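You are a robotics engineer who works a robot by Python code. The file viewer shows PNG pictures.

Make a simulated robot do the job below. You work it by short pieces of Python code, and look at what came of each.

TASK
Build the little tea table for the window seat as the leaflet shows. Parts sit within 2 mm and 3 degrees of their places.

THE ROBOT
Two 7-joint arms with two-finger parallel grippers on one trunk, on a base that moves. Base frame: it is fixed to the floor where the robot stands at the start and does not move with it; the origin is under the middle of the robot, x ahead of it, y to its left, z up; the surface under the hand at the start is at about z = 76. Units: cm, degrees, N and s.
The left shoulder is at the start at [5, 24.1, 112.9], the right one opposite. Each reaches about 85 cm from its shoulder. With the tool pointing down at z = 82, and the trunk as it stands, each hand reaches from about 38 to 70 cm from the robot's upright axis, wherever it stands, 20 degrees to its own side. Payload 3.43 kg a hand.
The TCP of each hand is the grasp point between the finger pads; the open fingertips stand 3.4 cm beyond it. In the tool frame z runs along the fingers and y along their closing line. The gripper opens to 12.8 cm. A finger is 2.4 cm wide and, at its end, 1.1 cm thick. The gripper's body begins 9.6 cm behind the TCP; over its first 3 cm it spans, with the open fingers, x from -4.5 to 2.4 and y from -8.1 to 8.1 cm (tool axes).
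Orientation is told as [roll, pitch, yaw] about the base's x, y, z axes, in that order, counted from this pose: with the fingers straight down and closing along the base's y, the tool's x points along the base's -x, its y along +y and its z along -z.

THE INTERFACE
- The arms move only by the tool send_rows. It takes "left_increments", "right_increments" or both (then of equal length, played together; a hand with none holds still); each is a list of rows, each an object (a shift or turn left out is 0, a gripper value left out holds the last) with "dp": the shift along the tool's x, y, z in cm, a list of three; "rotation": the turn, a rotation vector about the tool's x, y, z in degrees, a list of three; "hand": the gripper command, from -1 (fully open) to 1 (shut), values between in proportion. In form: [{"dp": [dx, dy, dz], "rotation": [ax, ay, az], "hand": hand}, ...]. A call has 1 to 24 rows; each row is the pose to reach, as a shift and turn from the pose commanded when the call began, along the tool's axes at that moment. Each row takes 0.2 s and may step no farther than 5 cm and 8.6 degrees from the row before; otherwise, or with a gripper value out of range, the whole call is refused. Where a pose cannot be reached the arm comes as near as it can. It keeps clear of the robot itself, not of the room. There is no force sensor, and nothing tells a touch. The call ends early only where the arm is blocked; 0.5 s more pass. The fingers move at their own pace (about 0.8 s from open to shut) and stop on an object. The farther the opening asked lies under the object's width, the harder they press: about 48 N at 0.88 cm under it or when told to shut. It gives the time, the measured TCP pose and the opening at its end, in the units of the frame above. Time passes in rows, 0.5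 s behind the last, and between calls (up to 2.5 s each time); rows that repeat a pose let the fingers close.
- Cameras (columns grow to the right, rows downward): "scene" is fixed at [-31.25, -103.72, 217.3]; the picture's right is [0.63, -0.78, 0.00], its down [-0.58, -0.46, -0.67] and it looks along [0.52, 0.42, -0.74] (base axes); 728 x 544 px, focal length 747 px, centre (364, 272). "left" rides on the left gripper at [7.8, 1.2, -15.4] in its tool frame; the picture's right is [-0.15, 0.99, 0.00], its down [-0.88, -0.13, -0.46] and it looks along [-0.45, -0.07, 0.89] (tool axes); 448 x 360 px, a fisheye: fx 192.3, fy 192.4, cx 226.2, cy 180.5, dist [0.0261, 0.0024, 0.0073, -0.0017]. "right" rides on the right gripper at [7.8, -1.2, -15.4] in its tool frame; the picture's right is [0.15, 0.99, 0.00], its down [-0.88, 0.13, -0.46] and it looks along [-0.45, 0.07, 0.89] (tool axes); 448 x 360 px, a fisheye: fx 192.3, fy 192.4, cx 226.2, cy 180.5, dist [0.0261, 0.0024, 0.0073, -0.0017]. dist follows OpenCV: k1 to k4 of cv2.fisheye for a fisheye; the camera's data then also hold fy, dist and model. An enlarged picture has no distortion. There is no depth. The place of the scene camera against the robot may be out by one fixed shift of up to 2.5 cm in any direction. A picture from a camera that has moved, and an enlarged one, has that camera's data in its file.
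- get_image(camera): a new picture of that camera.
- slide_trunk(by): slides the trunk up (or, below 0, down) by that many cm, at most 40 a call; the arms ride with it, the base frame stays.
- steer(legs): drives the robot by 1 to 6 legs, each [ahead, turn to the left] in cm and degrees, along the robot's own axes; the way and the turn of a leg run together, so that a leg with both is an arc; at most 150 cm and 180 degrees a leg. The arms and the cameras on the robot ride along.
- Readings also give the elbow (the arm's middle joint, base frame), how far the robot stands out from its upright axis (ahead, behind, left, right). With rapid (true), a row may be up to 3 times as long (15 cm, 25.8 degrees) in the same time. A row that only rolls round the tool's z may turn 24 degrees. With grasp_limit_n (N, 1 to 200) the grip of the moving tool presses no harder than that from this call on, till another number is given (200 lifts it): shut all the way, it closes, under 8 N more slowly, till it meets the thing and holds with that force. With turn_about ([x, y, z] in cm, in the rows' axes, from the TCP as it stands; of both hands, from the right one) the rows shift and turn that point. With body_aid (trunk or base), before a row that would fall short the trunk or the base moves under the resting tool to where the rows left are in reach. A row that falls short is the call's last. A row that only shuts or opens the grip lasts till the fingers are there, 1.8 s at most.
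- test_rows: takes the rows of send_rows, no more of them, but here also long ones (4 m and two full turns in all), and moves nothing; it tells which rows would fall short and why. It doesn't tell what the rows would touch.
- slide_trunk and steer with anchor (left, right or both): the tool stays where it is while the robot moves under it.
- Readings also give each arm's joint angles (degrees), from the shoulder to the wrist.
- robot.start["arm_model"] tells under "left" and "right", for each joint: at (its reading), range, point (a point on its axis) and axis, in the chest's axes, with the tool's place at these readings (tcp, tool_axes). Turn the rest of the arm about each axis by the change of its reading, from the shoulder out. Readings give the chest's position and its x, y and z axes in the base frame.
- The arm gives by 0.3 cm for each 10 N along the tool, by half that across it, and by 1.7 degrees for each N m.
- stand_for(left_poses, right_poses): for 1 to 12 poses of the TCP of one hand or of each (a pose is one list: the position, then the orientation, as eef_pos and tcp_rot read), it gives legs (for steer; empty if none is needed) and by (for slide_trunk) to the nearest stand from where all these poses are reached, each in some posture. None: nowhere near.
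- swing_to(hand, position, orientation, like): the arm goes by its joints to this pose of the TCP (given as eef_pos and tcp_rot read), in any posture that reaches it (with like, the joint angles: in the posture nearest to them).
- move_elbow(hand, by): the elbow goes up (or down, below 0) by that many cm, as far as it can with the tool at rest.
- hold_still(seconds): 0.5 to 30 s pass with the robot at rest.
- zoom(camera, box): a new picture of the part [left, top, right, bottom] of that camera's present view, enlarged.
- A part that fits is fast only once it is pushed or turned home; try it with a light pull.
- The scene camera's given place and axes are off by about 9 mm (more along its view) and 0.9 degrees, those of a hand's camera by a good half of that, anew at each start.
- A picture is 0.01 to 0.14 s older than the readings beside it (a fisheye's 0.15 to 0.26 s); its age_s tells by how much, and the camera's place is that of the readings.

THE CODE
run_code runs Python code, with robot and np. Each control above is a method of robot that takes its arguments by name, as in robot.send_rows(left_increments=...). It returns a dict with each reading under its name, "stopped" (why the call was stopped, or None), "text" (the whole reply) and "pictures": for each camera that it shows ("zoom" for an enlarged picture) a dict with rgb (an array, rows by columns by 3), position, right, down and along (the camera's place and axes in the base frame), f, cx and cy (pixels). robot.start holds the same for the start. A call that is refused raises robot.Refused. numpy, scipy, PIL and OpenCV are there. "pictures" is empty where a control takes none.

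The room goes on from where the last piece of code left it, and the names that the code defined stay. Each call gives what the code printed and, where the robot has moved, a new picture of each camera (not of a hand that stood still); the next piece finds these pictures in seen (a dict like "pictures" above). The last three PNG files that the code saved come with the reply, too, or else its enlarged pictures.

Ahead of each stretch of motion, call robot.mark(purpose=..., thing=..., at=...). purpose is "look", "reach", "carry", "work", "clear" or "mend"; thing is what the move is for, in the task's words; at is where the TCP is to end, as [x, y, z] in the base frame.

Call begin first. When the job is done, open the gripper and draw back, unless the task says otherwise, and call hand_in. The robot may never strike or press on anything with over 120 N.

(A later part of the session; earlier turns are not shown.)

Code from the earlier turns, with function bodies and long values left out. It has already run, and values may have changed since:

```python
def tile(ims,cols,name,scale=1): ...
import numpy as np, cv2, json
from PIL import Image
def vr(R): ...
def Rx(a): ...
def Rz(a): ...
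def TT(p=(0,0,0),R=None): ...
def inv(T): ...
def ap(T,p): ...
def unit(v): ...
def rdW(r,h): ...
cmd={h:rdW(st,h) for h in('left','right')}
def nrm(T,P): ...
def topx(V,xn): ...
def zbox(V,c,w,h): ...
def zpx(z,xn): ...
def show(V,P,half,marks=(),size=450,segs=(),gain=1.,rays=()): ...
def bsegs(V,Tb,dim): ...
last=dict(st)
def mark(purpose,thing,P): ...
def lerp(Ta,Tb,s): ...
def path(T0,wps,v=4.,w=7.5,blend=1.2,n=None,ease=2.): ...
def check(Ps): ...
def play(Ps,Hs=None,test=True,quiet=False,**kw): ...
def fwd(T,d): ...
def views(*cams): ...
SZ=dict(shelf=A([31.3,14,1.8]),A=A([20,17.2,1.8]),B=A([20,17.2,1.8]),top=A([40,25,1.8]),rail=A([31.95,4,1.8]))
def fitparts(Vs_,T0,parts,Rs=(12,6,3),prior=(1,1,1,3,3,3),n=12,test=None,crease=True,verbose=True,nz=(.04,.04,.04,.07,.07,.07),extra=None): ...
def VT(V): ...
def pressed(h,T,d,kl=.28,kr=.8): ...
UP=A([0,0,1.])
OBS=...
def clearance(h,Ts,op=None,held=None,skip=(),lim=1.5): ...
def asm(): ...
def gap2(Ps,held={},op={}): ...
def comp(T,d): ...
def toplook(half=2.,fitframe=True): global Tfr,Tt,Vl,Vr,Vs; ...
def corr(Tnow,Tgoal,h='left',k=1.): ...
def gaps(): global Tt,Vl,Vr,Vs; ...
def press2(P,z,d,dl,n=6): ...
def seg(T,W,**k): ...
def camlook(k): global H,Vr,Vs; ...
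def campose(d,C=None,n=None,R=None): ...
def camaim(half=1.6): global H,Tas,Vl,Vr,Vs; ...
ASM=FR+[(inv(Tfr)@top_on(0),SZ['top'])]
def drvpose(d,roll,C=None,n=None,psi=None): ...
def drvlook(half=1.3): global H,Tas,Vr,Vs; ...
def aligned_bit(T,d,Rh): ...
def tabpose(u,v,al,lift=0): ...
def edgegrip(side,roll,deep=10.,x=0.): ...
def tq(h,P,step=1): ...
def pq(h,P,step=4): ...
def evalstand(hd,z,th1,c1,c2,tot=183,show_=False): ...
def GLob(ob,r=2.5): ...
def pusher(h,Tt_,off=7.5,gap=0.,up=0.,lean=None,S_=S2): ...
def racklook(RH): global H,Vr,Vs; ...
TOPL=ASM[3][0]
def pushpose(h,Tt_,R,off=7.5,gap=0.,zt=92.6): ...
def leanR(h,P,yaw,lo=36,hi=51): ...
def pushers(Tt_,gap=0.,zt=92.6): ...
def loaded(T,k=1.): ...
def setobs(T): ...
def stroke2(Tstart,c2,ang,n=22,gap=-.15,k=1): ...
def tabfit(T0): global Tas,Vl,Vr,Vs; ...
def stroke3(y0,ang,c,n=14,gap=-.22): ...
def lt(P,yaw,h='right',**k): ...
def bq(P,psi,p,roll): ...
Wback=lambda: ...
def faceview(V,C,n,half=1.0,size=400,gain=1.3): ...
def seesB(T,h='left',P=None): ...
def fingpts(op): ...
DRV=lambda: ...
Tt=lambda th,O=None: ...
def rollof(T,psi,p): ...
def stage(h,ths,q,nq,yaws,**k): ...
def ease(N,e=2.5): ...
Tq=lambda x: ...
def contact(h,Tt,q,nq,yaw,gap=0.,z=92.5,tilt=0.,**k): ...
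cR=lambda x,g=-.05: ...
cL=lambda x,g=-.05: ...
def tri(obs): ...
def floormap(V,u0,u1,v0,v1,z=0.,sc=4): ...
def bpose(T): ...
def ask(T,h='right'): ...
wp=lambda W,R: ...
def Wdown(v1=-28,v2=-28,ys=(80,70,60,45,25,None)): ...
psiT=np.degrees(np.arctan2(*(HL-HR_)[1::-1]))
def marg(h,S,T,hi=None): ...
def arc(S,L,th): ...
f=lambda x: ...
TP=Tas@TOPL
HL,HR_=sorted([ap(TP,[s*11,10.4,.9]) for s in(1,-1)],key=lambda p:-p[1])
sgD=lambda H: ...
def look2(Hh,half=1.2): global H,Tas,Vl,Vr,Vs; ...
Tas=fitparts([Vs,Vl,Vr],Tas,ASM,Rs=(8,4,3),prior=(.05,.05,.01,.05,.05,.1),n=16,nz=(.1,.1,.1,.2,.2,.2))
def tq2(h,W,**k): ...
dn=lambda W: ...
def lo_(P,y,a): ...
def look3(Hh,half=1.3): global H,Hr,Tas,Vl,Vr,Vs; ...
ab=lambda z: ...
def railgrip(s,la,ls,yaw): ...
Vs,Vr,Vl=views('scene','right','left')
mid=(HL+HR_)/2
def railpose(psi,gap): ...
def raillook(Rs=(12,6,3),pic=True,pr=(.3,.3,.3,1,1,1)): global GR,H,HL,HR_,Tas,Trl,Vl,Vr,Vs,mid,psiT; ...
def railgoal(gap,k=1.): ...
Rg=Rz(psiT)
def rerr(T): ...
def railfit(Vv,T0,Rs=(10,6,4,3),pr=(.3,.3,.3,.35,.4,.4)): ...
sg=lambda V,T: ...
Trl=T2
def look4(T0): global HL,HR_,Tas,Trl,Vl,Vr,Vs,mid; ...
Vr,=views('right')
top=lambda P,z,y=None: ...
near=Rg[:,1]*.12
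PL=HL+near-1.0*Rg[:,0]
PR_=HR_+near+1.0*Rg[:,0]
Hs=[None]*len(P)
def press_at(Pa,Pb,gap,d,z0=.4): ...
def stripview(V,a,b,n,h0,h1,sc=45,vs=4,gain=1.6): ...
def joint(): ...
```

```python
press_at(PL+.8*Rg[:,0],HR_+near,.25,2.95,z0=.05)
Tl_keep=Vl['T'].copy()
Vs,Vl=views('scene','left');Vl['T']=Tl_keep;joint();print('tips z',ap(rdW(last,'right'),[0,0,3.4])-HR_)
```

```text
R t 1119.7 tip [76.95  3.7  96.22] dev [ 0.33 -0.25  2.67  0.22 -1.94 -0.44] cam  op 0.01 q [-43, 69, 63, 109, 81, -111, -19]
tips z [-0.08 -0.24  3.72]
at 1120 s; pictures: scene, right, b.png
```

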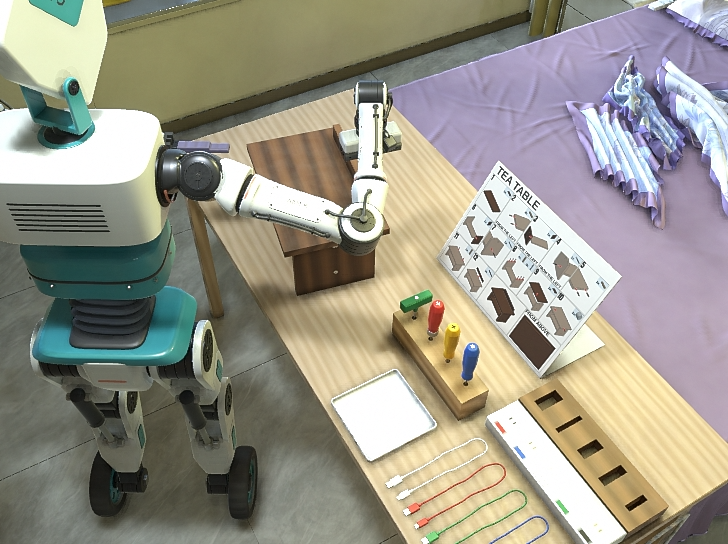

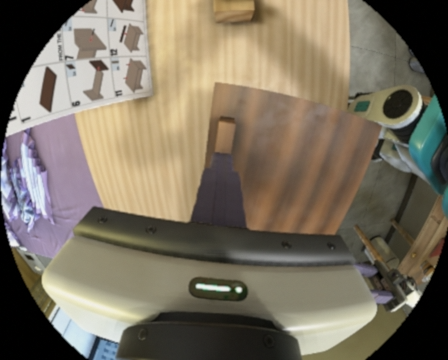

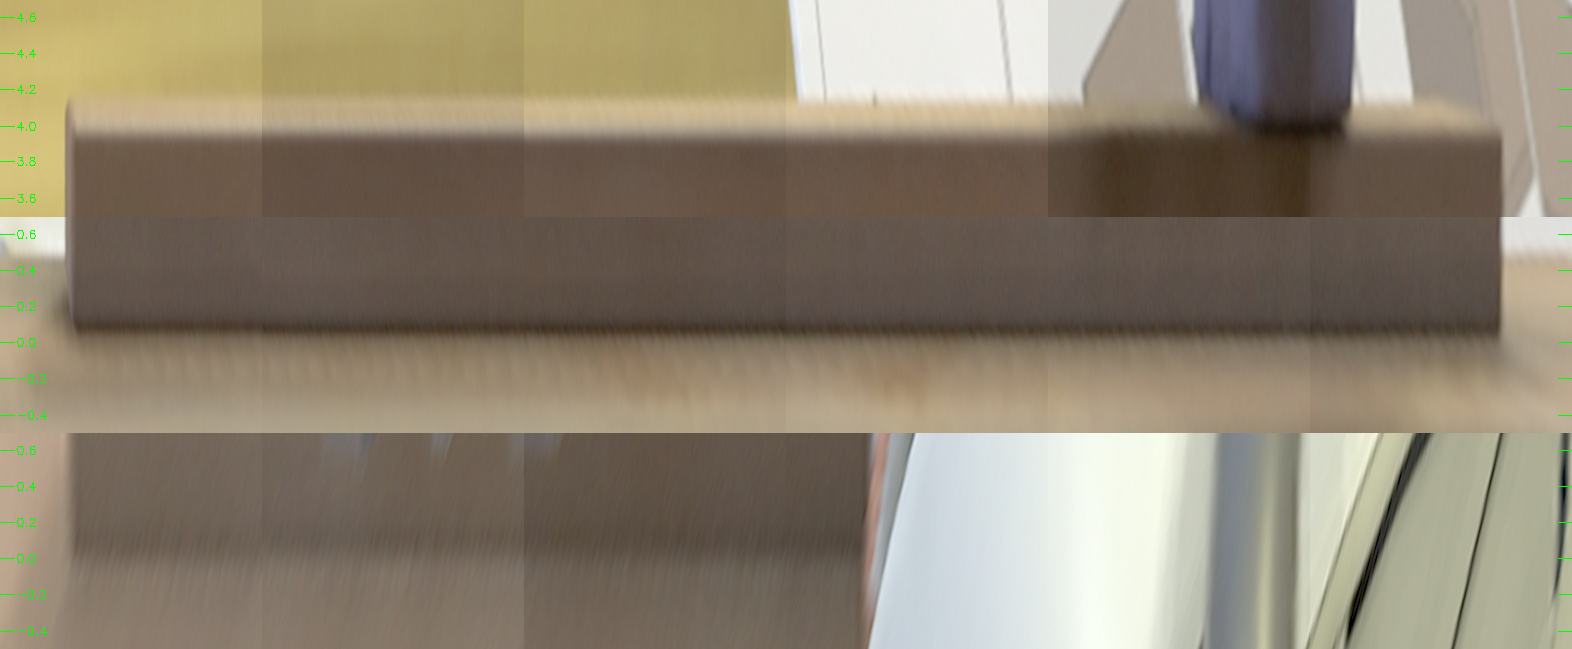

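```python
OBS['rail']=(TT(mid+[0,0,2.0],Rz(psiT)@Rx(-90)),SZ['rail']);setobs(Tas)
T0=top(HR_+near,.05);Te=lo_([60,-24,100],70,32)
Pr=[T0]+path(T0,[(top(HR_+near,2.2),1.5),lo_([73,-8,104],75,20),Te],v=4,ease=1.5)
Pl=path(cmd['left'],[fwd(cmd['left'],-6)],n=len(Pr)-3);Pl=[cmd['left']]*3+Pl
Ps={'left':Pl,'right':Pr};print(len(Pl),len(Pr),check(Ps),clearance('right',Pr[2:],op=8,lim=3),clearance('left',Pl,op=8,lim=3),gap2(Ps))
assert all('every' in x for x in check(Ps))
Hs={'left':[None]*len(Pl),'right':[None]*len(Pr)};Hs['right'][3]=-1.;Hs['left'][4]=-1.
mark('clear','tea table',Te);play(Ps,Hs)
Vs,Vr,Vl=views('scene','right','left')
Tas=fitparts([Vs,Vl,Vr],Tas,ASM,Rs=(10,6,4,3),prior=(.1,.1,.01,.1,.1,.2),n=16,nz=(.15,.15,.15,.25,.25,.25),verbose=True)
TP=Tas@TOPL;HL,HR_=sorted([ap(TP,[s*11,10.4,.9]) for s in(1,-1)],key=lambda p:-p[1]);mid=(HL+HR_)/2
joint()
Image.fromarray(show(Vs,Tas[:3,3]+[0,0,7],24,size=900,gain=1.2)).save('c.png')
```

```text
13 13 ['every row is in reach', 'right hand would fall short: row 9, 10, 11, 12, 13 (row 9: joint 1, 4, 6 at its end (1 is at the shoulder); short by 1.3 cm and 1.0 degrees; the last pose is in reach with the trunk moved by -15.0 cm; with body_aid the robot looks for a place from which the rows are in reach)'] {} {} [28. 28. 28. 29. 29. 29. 30. 12. 38. 39. 40. 40. 41.]
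Traceback (most recent call last):
  File "code438", line 6, in <module>
    assert all('every' in x for x in check(Ps))
           ~~~^^^^^^^^^^^^^^^^^^^^^^^^^^^^^^^^^
AssertionError
at 1120 s; pictures: scene
```

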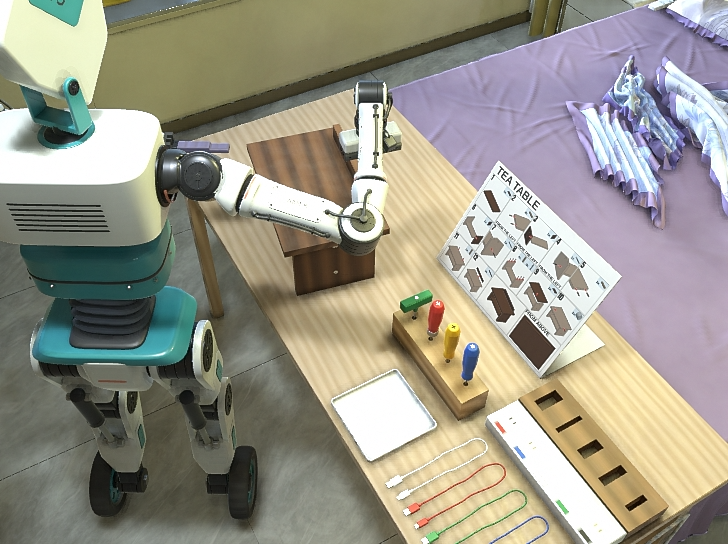

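```python
for Te in(lo_([60,-32,92],70,15),lo_([62,-30,94],70,18),lo_([58,-34,90],70,12)):
    Pr=[T0]+path(T0,[(top(HR_+near,2.),1.5),lo_([74,-9,101],75,14),lo_([65,-21,96],72,16),Te],v=4,ease=1.5)
    Pl=[cmd['left']]*3+path(cmd['left'],[fwd(cmd['left'],-6)],n=len(Pr)-3)
    Ps={'left':Pl,'right':Pr};c=clearance('right',Pr[2:],op=12.8,lim=3);print(len(Pr),check(Ps),c,clearance('left',Pl,op=12.8,lim=3))
    if all('every' in x for x in check(Ps)) and all(v[0]>1.2 for v in c.values()):break
else: raise RuntimeError('no way')
Hs={'left':[None]*len(Pl),'right':[None]*len(Pr)};Hs['right'][4]=-1.;Hs['left'][8]=-1.
mark('clear','tea table',Te);play(Ps,Hs)
Vs,Vr,Vl=views('scene','right','left')
Tas=fitparts([Vs,Vl,Vr],Tas,ASM,Rs=(10,6,4,3),prior=(.1,.1,.01,.1,.1,.2),n=16,nz=(.15,.15,.15,.25,.25,.25),verbose=True)
TP=Tas@TOPL;HL,HR_=sorted([ap(TP,[s*11,10.4,.9]) for s in(1,-1)],key=lambda p:-p[1]);mid=(HL+HR_)/2
joint()
Image.fromarray(show(Vs,Tas[:3,3]+[0,0,7],24,size=900,gain=1.2)).save('c.png')
```

```text
14 ['every row is in reach', 'every row is in reach'] {'finger/drivers': (2.63, 8, 12)} {}
L t 1123.1 tip [ 48.71  30.95 101.1 ] dev [-0.16  0.17 -0.02 -0.06  0.01  0.09] cam  op 12.8 q [79, 27, -120, 107, -113, -29, 91]
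R t 1123.1 tip [ 60. -32.  92.] dev [-0.23  0.03 -0.04  0.23 -0.11 -0.25] cam  op 12.81 q [-60, 2, 96, 124, 55, -103, -75]
fit [('scene', 102), ('left', 151), ('right', 1)] in 218 med 0.32 pos [69.6  16.61 81.57] d [ 0.    0.02  0.    0.04 -0.01  0.01] sd [0.01 0.01 0.01 0.02 0.03 0.02] [-0.16  0.05 -0.01 -0.15 -0.01 -0.04] [-0.01  0.05 -0.01 -0.03 -0.03 -0.09]
at 1123 s; pictures: scene, right, left, b.png, c.png
```

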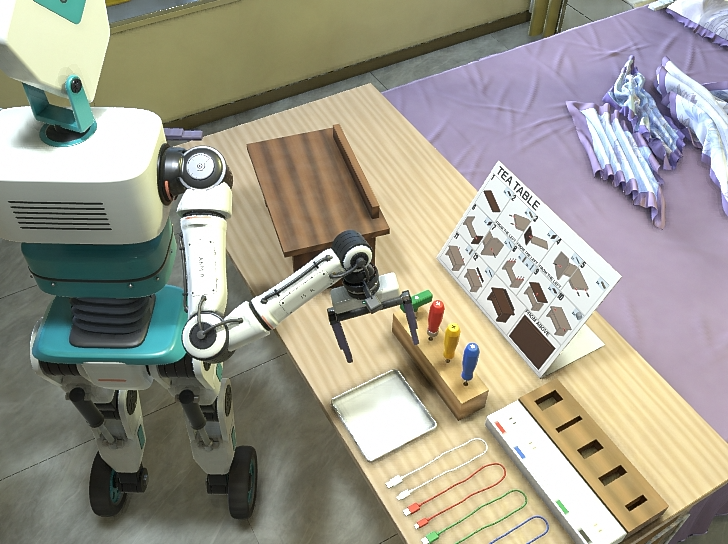

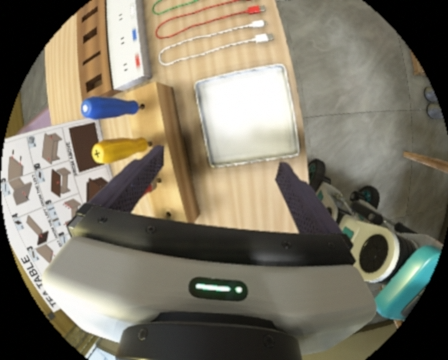

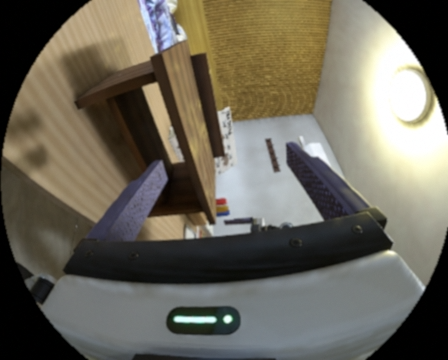

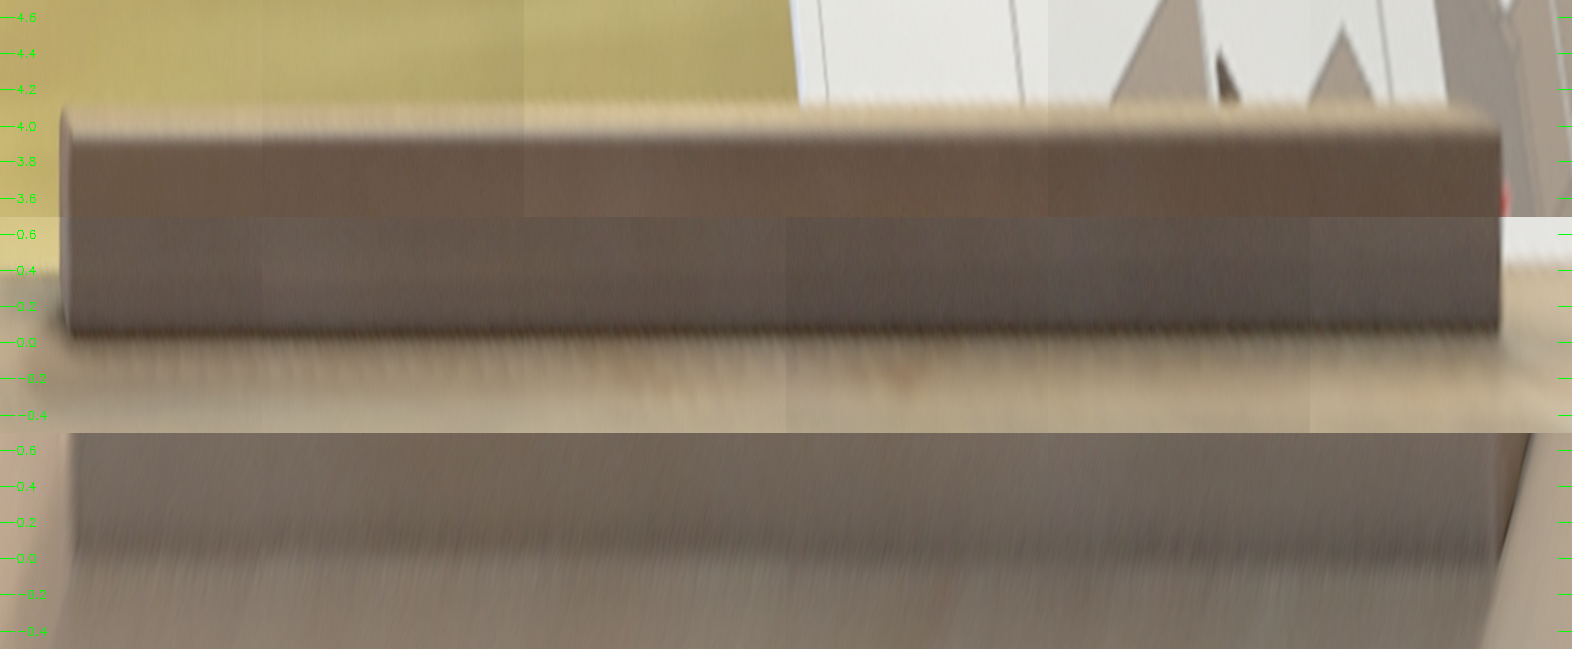

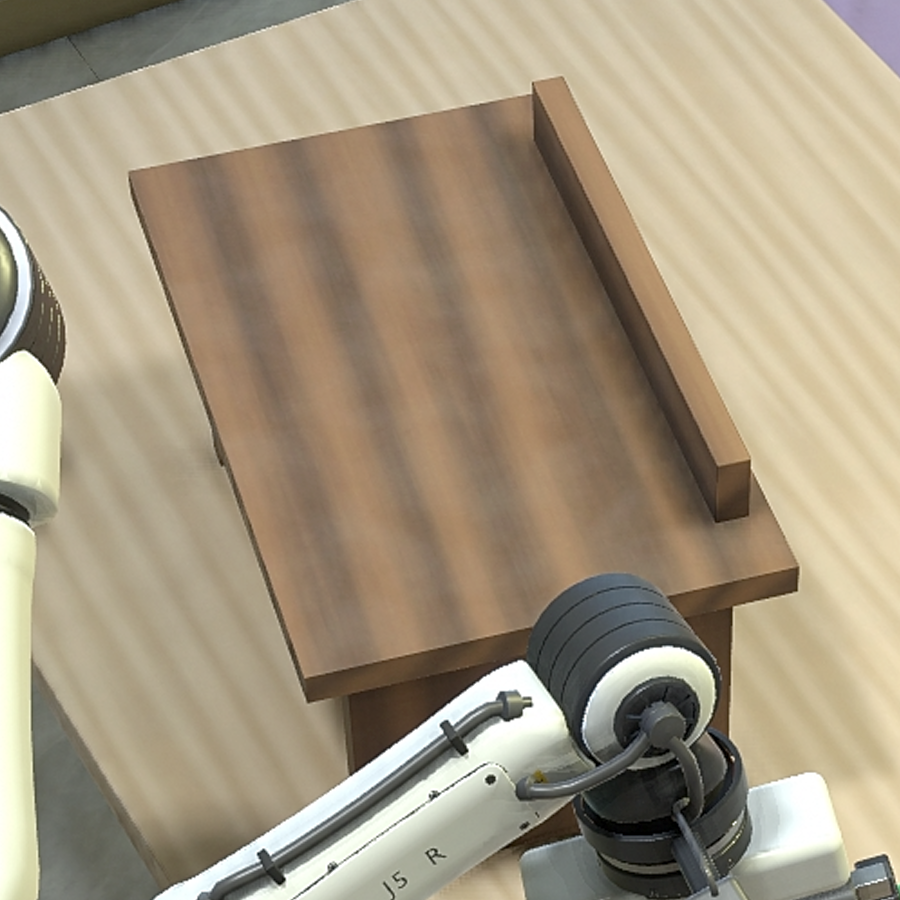

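```python
parts=list(zip(('shelf','A','B','top'),ASM))+[('rail',(TOPL@TT((0,10.4,.9+2.0),Rx(-90)),SZ['rail']))]
for nme,(Tp,d) in parts:
    T=fitparts([Vs,Vl],Tas@Tp,[(np.eye(4),d)],Rs=(5,3),prior=(.2,.2,.2,.6,.6,.6),n=20,nz=(.15,.15,.15,.25,.25,.25),verbose=False)
    k=sum(len(o[3]) for o in fitparts.ob);D=T@inv(Tas@Tp);print(nme,'edge points',k,'off by',(T[:3,3]-(Tas@Tp)[:3,3]).round(2),'cm',vr(D[:3,:3]).round(1),'deg')
    Tas=fitparts([Vs,Vl],Tas,ASM,Rs=(4,3),prior=(.05,.05,.01,.05,.05,.1),n=16,nz=(.15,.15,.15,.25,.25,.25),verbose=False)
a=robot.start['pictures']['scene']['rgb'];b=robot.get_image(camera='scene')['pictures']['scene']['rgb']
Image.fromarray(np.hstack([cv2.resize(x[150:544,300:728],None,fx=1.8,fy=1.8,interpolation=cv2.INTER_CUBIC) for x in(a,b)])).save('b.png')
im=show(Vl,Tas[:3,3]+[0,0,5],24,size=900,gain=1.5);Image.fromarray(np.ascontiguousarray(np.rot90(im))).save('c.png')
```

```text
shelf edge points 27 off by [ 0.26  0.09 -0.05] cm [-0.1  0.3 -0.3] deg
A edge points 38 off by [-0.01  0.06  0.07] cm [-0.2  0.3 -0.1] deg
B edge points 72 off by [0.04 0.07 0.05] cm [ 0.3 -0.1 -0.2] deg
top edge points 190 off by [-0.01 -0.03  0.03] cm [-0. -0. -0.] deg
rail edge points 110 off by [-0.09  0.02 -0.06] cm [0.6 2.4 0. ] deg
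at 1123 s; pictures: b.png, c.png
```

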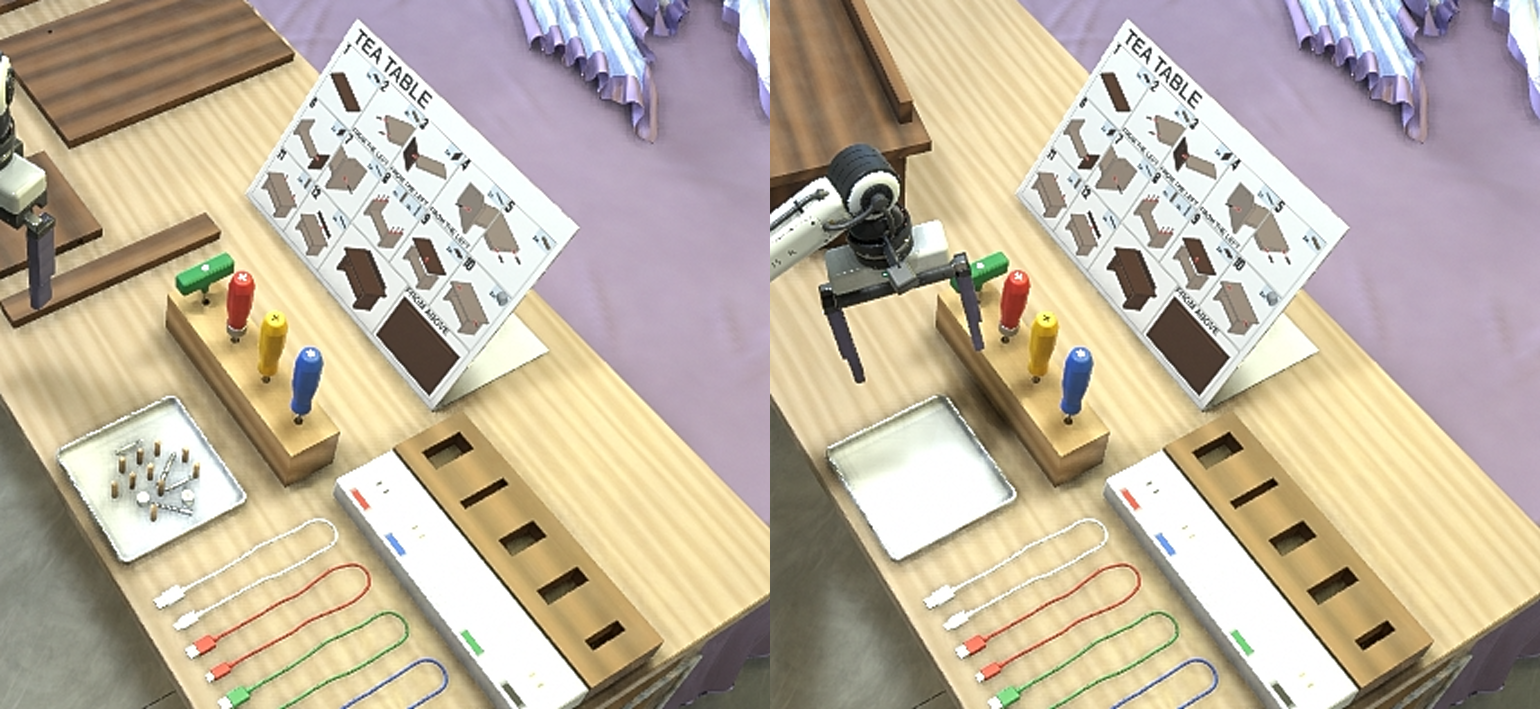

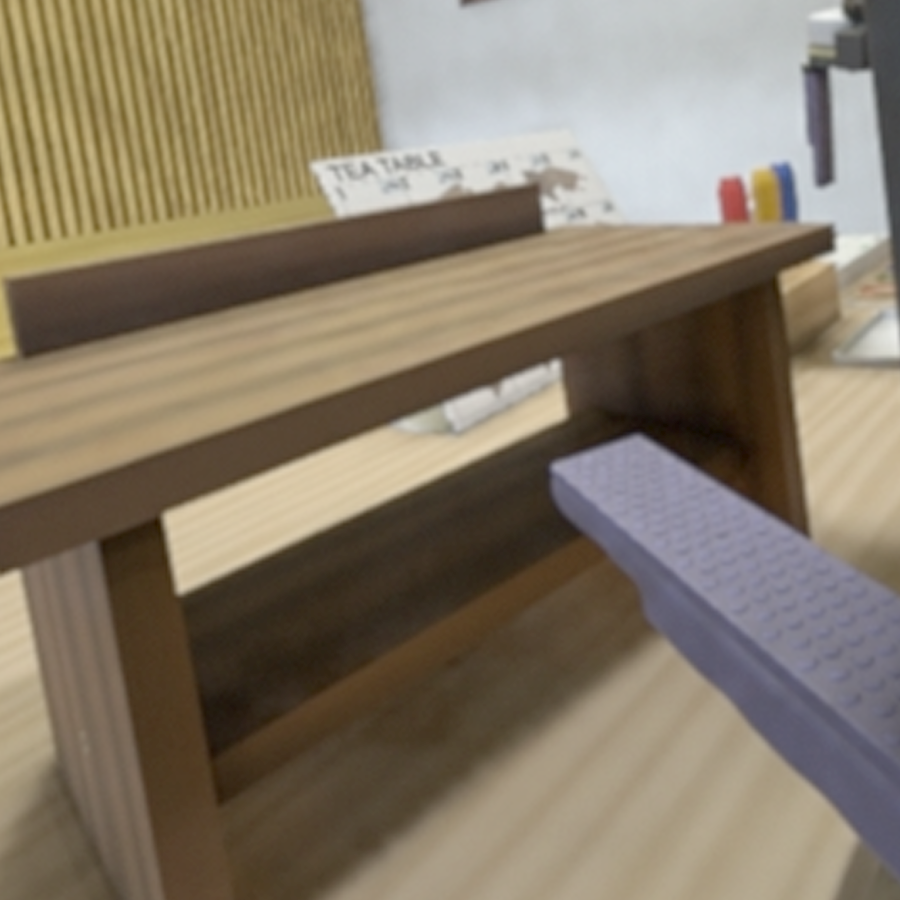

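```python
Tn=Tas@parts[-1][1][0];Tsh_=Tas@ASM[0][0]
c=ap(Tn,[0,0,0]);ends=sorted([ap(Tn,[s*16,0,0]) for s in(1,-1)],key=lambda p:p[1]);ne=unit(ends[0]-ends[1])
def flat(V,C,n,half,size=500,gain=1.5):
    T=VT(V);x=nrm(T,C);w=2.6*half/np.linalg.norm(C-T[:3,3])*V['p']['f'];z=zbox(V,topx(V,x),w,w);r=unit(np.cross(UP,n));k=np.linspace(-half,half,size)
    px=zpx(z,nrm(T,C+k[None,:,None]*r-k[:,None,None]*UP)).astype(np.float32);im=cv2.remap(z['rgb'],px[...,0],px[...,1],cv2.INTER_CUBIC);return (255*(im/255.)**(1/gain)).astype(np.uint8)
im1=flat(Vs,ends[0],ne,2.5,600);k=120
for sx in(-1,1):
    for sy in(-1,1):cv2.drawMarker(im1,(int(300+sx*.9*k),int(300+sy*2*k)),(0,255,0),cv2.MARKER_CROSS,16,1)
g=cv2.GaussianBlur(im1.astype(np.float32).mean(2),(0,0),1.5);ys=np.arange(90,510,10)
for x0 in(192,408):
    xs=[x0-22+np.abs(np.gradient(g[y-4:y+5,x0-22:x0+23].mean(0))).argmax() for y in ys];p=np.polyfit(ys,xs,1);print('end face edge: lean',round(float(np.degrees(p[0])),2),'deg, offset',round(float((np.polyval(p,300)-x0)/k),3),'cm')
qs=[ap(Tas,[15.65,7,0]),ap(Tas,[15.65,-7,0])]
tile([im1,show(Vl,min(qs,key=lambda p:p[0]),4,size=600,gain=1.8,segs=bsegs(Vl,Tsh_,ASM[0][1])),show(Vl,ap(Tas,[0,-7,0]),4,size=600,gain=1.8,segs=bsegs(Vl,Tsh_,ASM[0][1]))],3,'b.png')
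```

```text
end face edge: lean -0.76 deg, offset -0.064 cm
end face edge: lean -1.78 deg, offset -0.056 cm
at 1123 s; pictures: b.png
```

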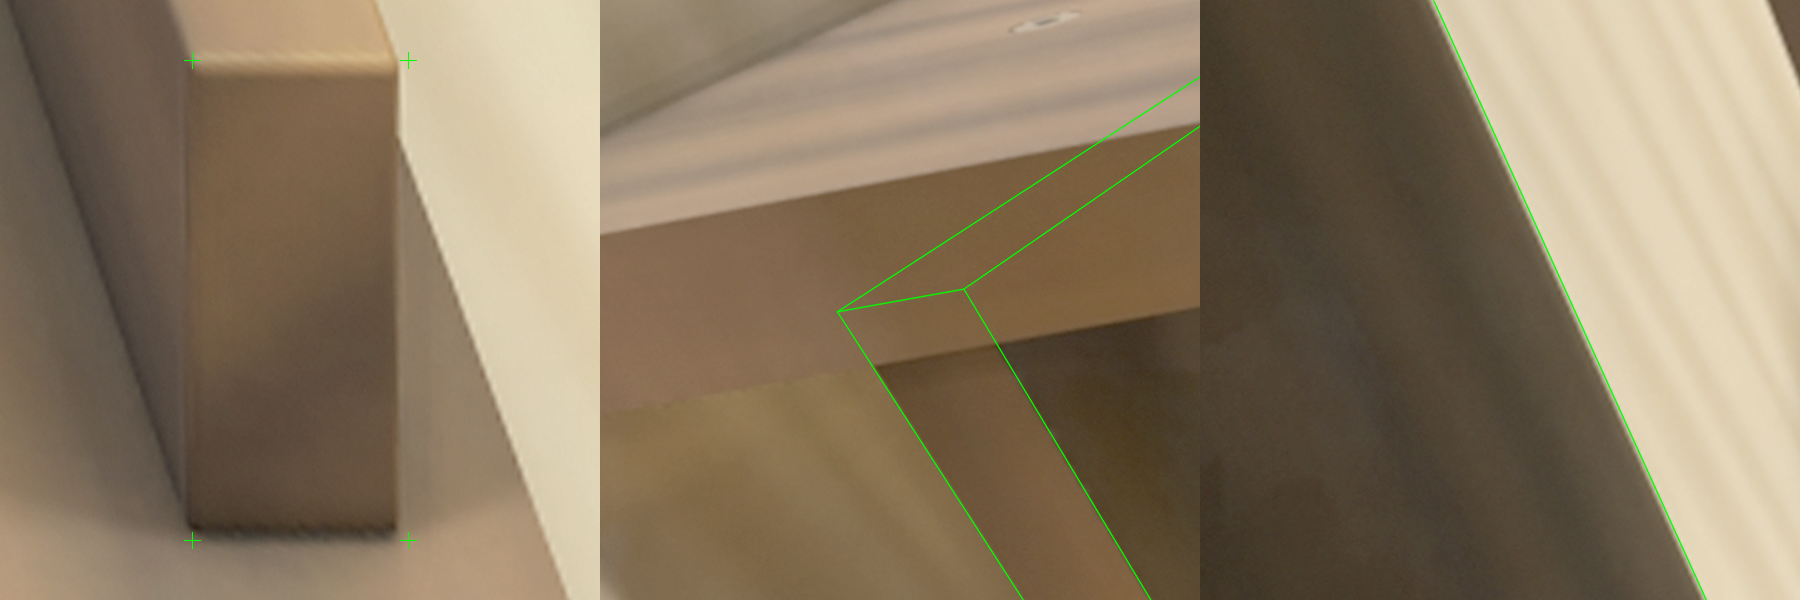

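Request:
hand_in()

```text
Handed in.
```

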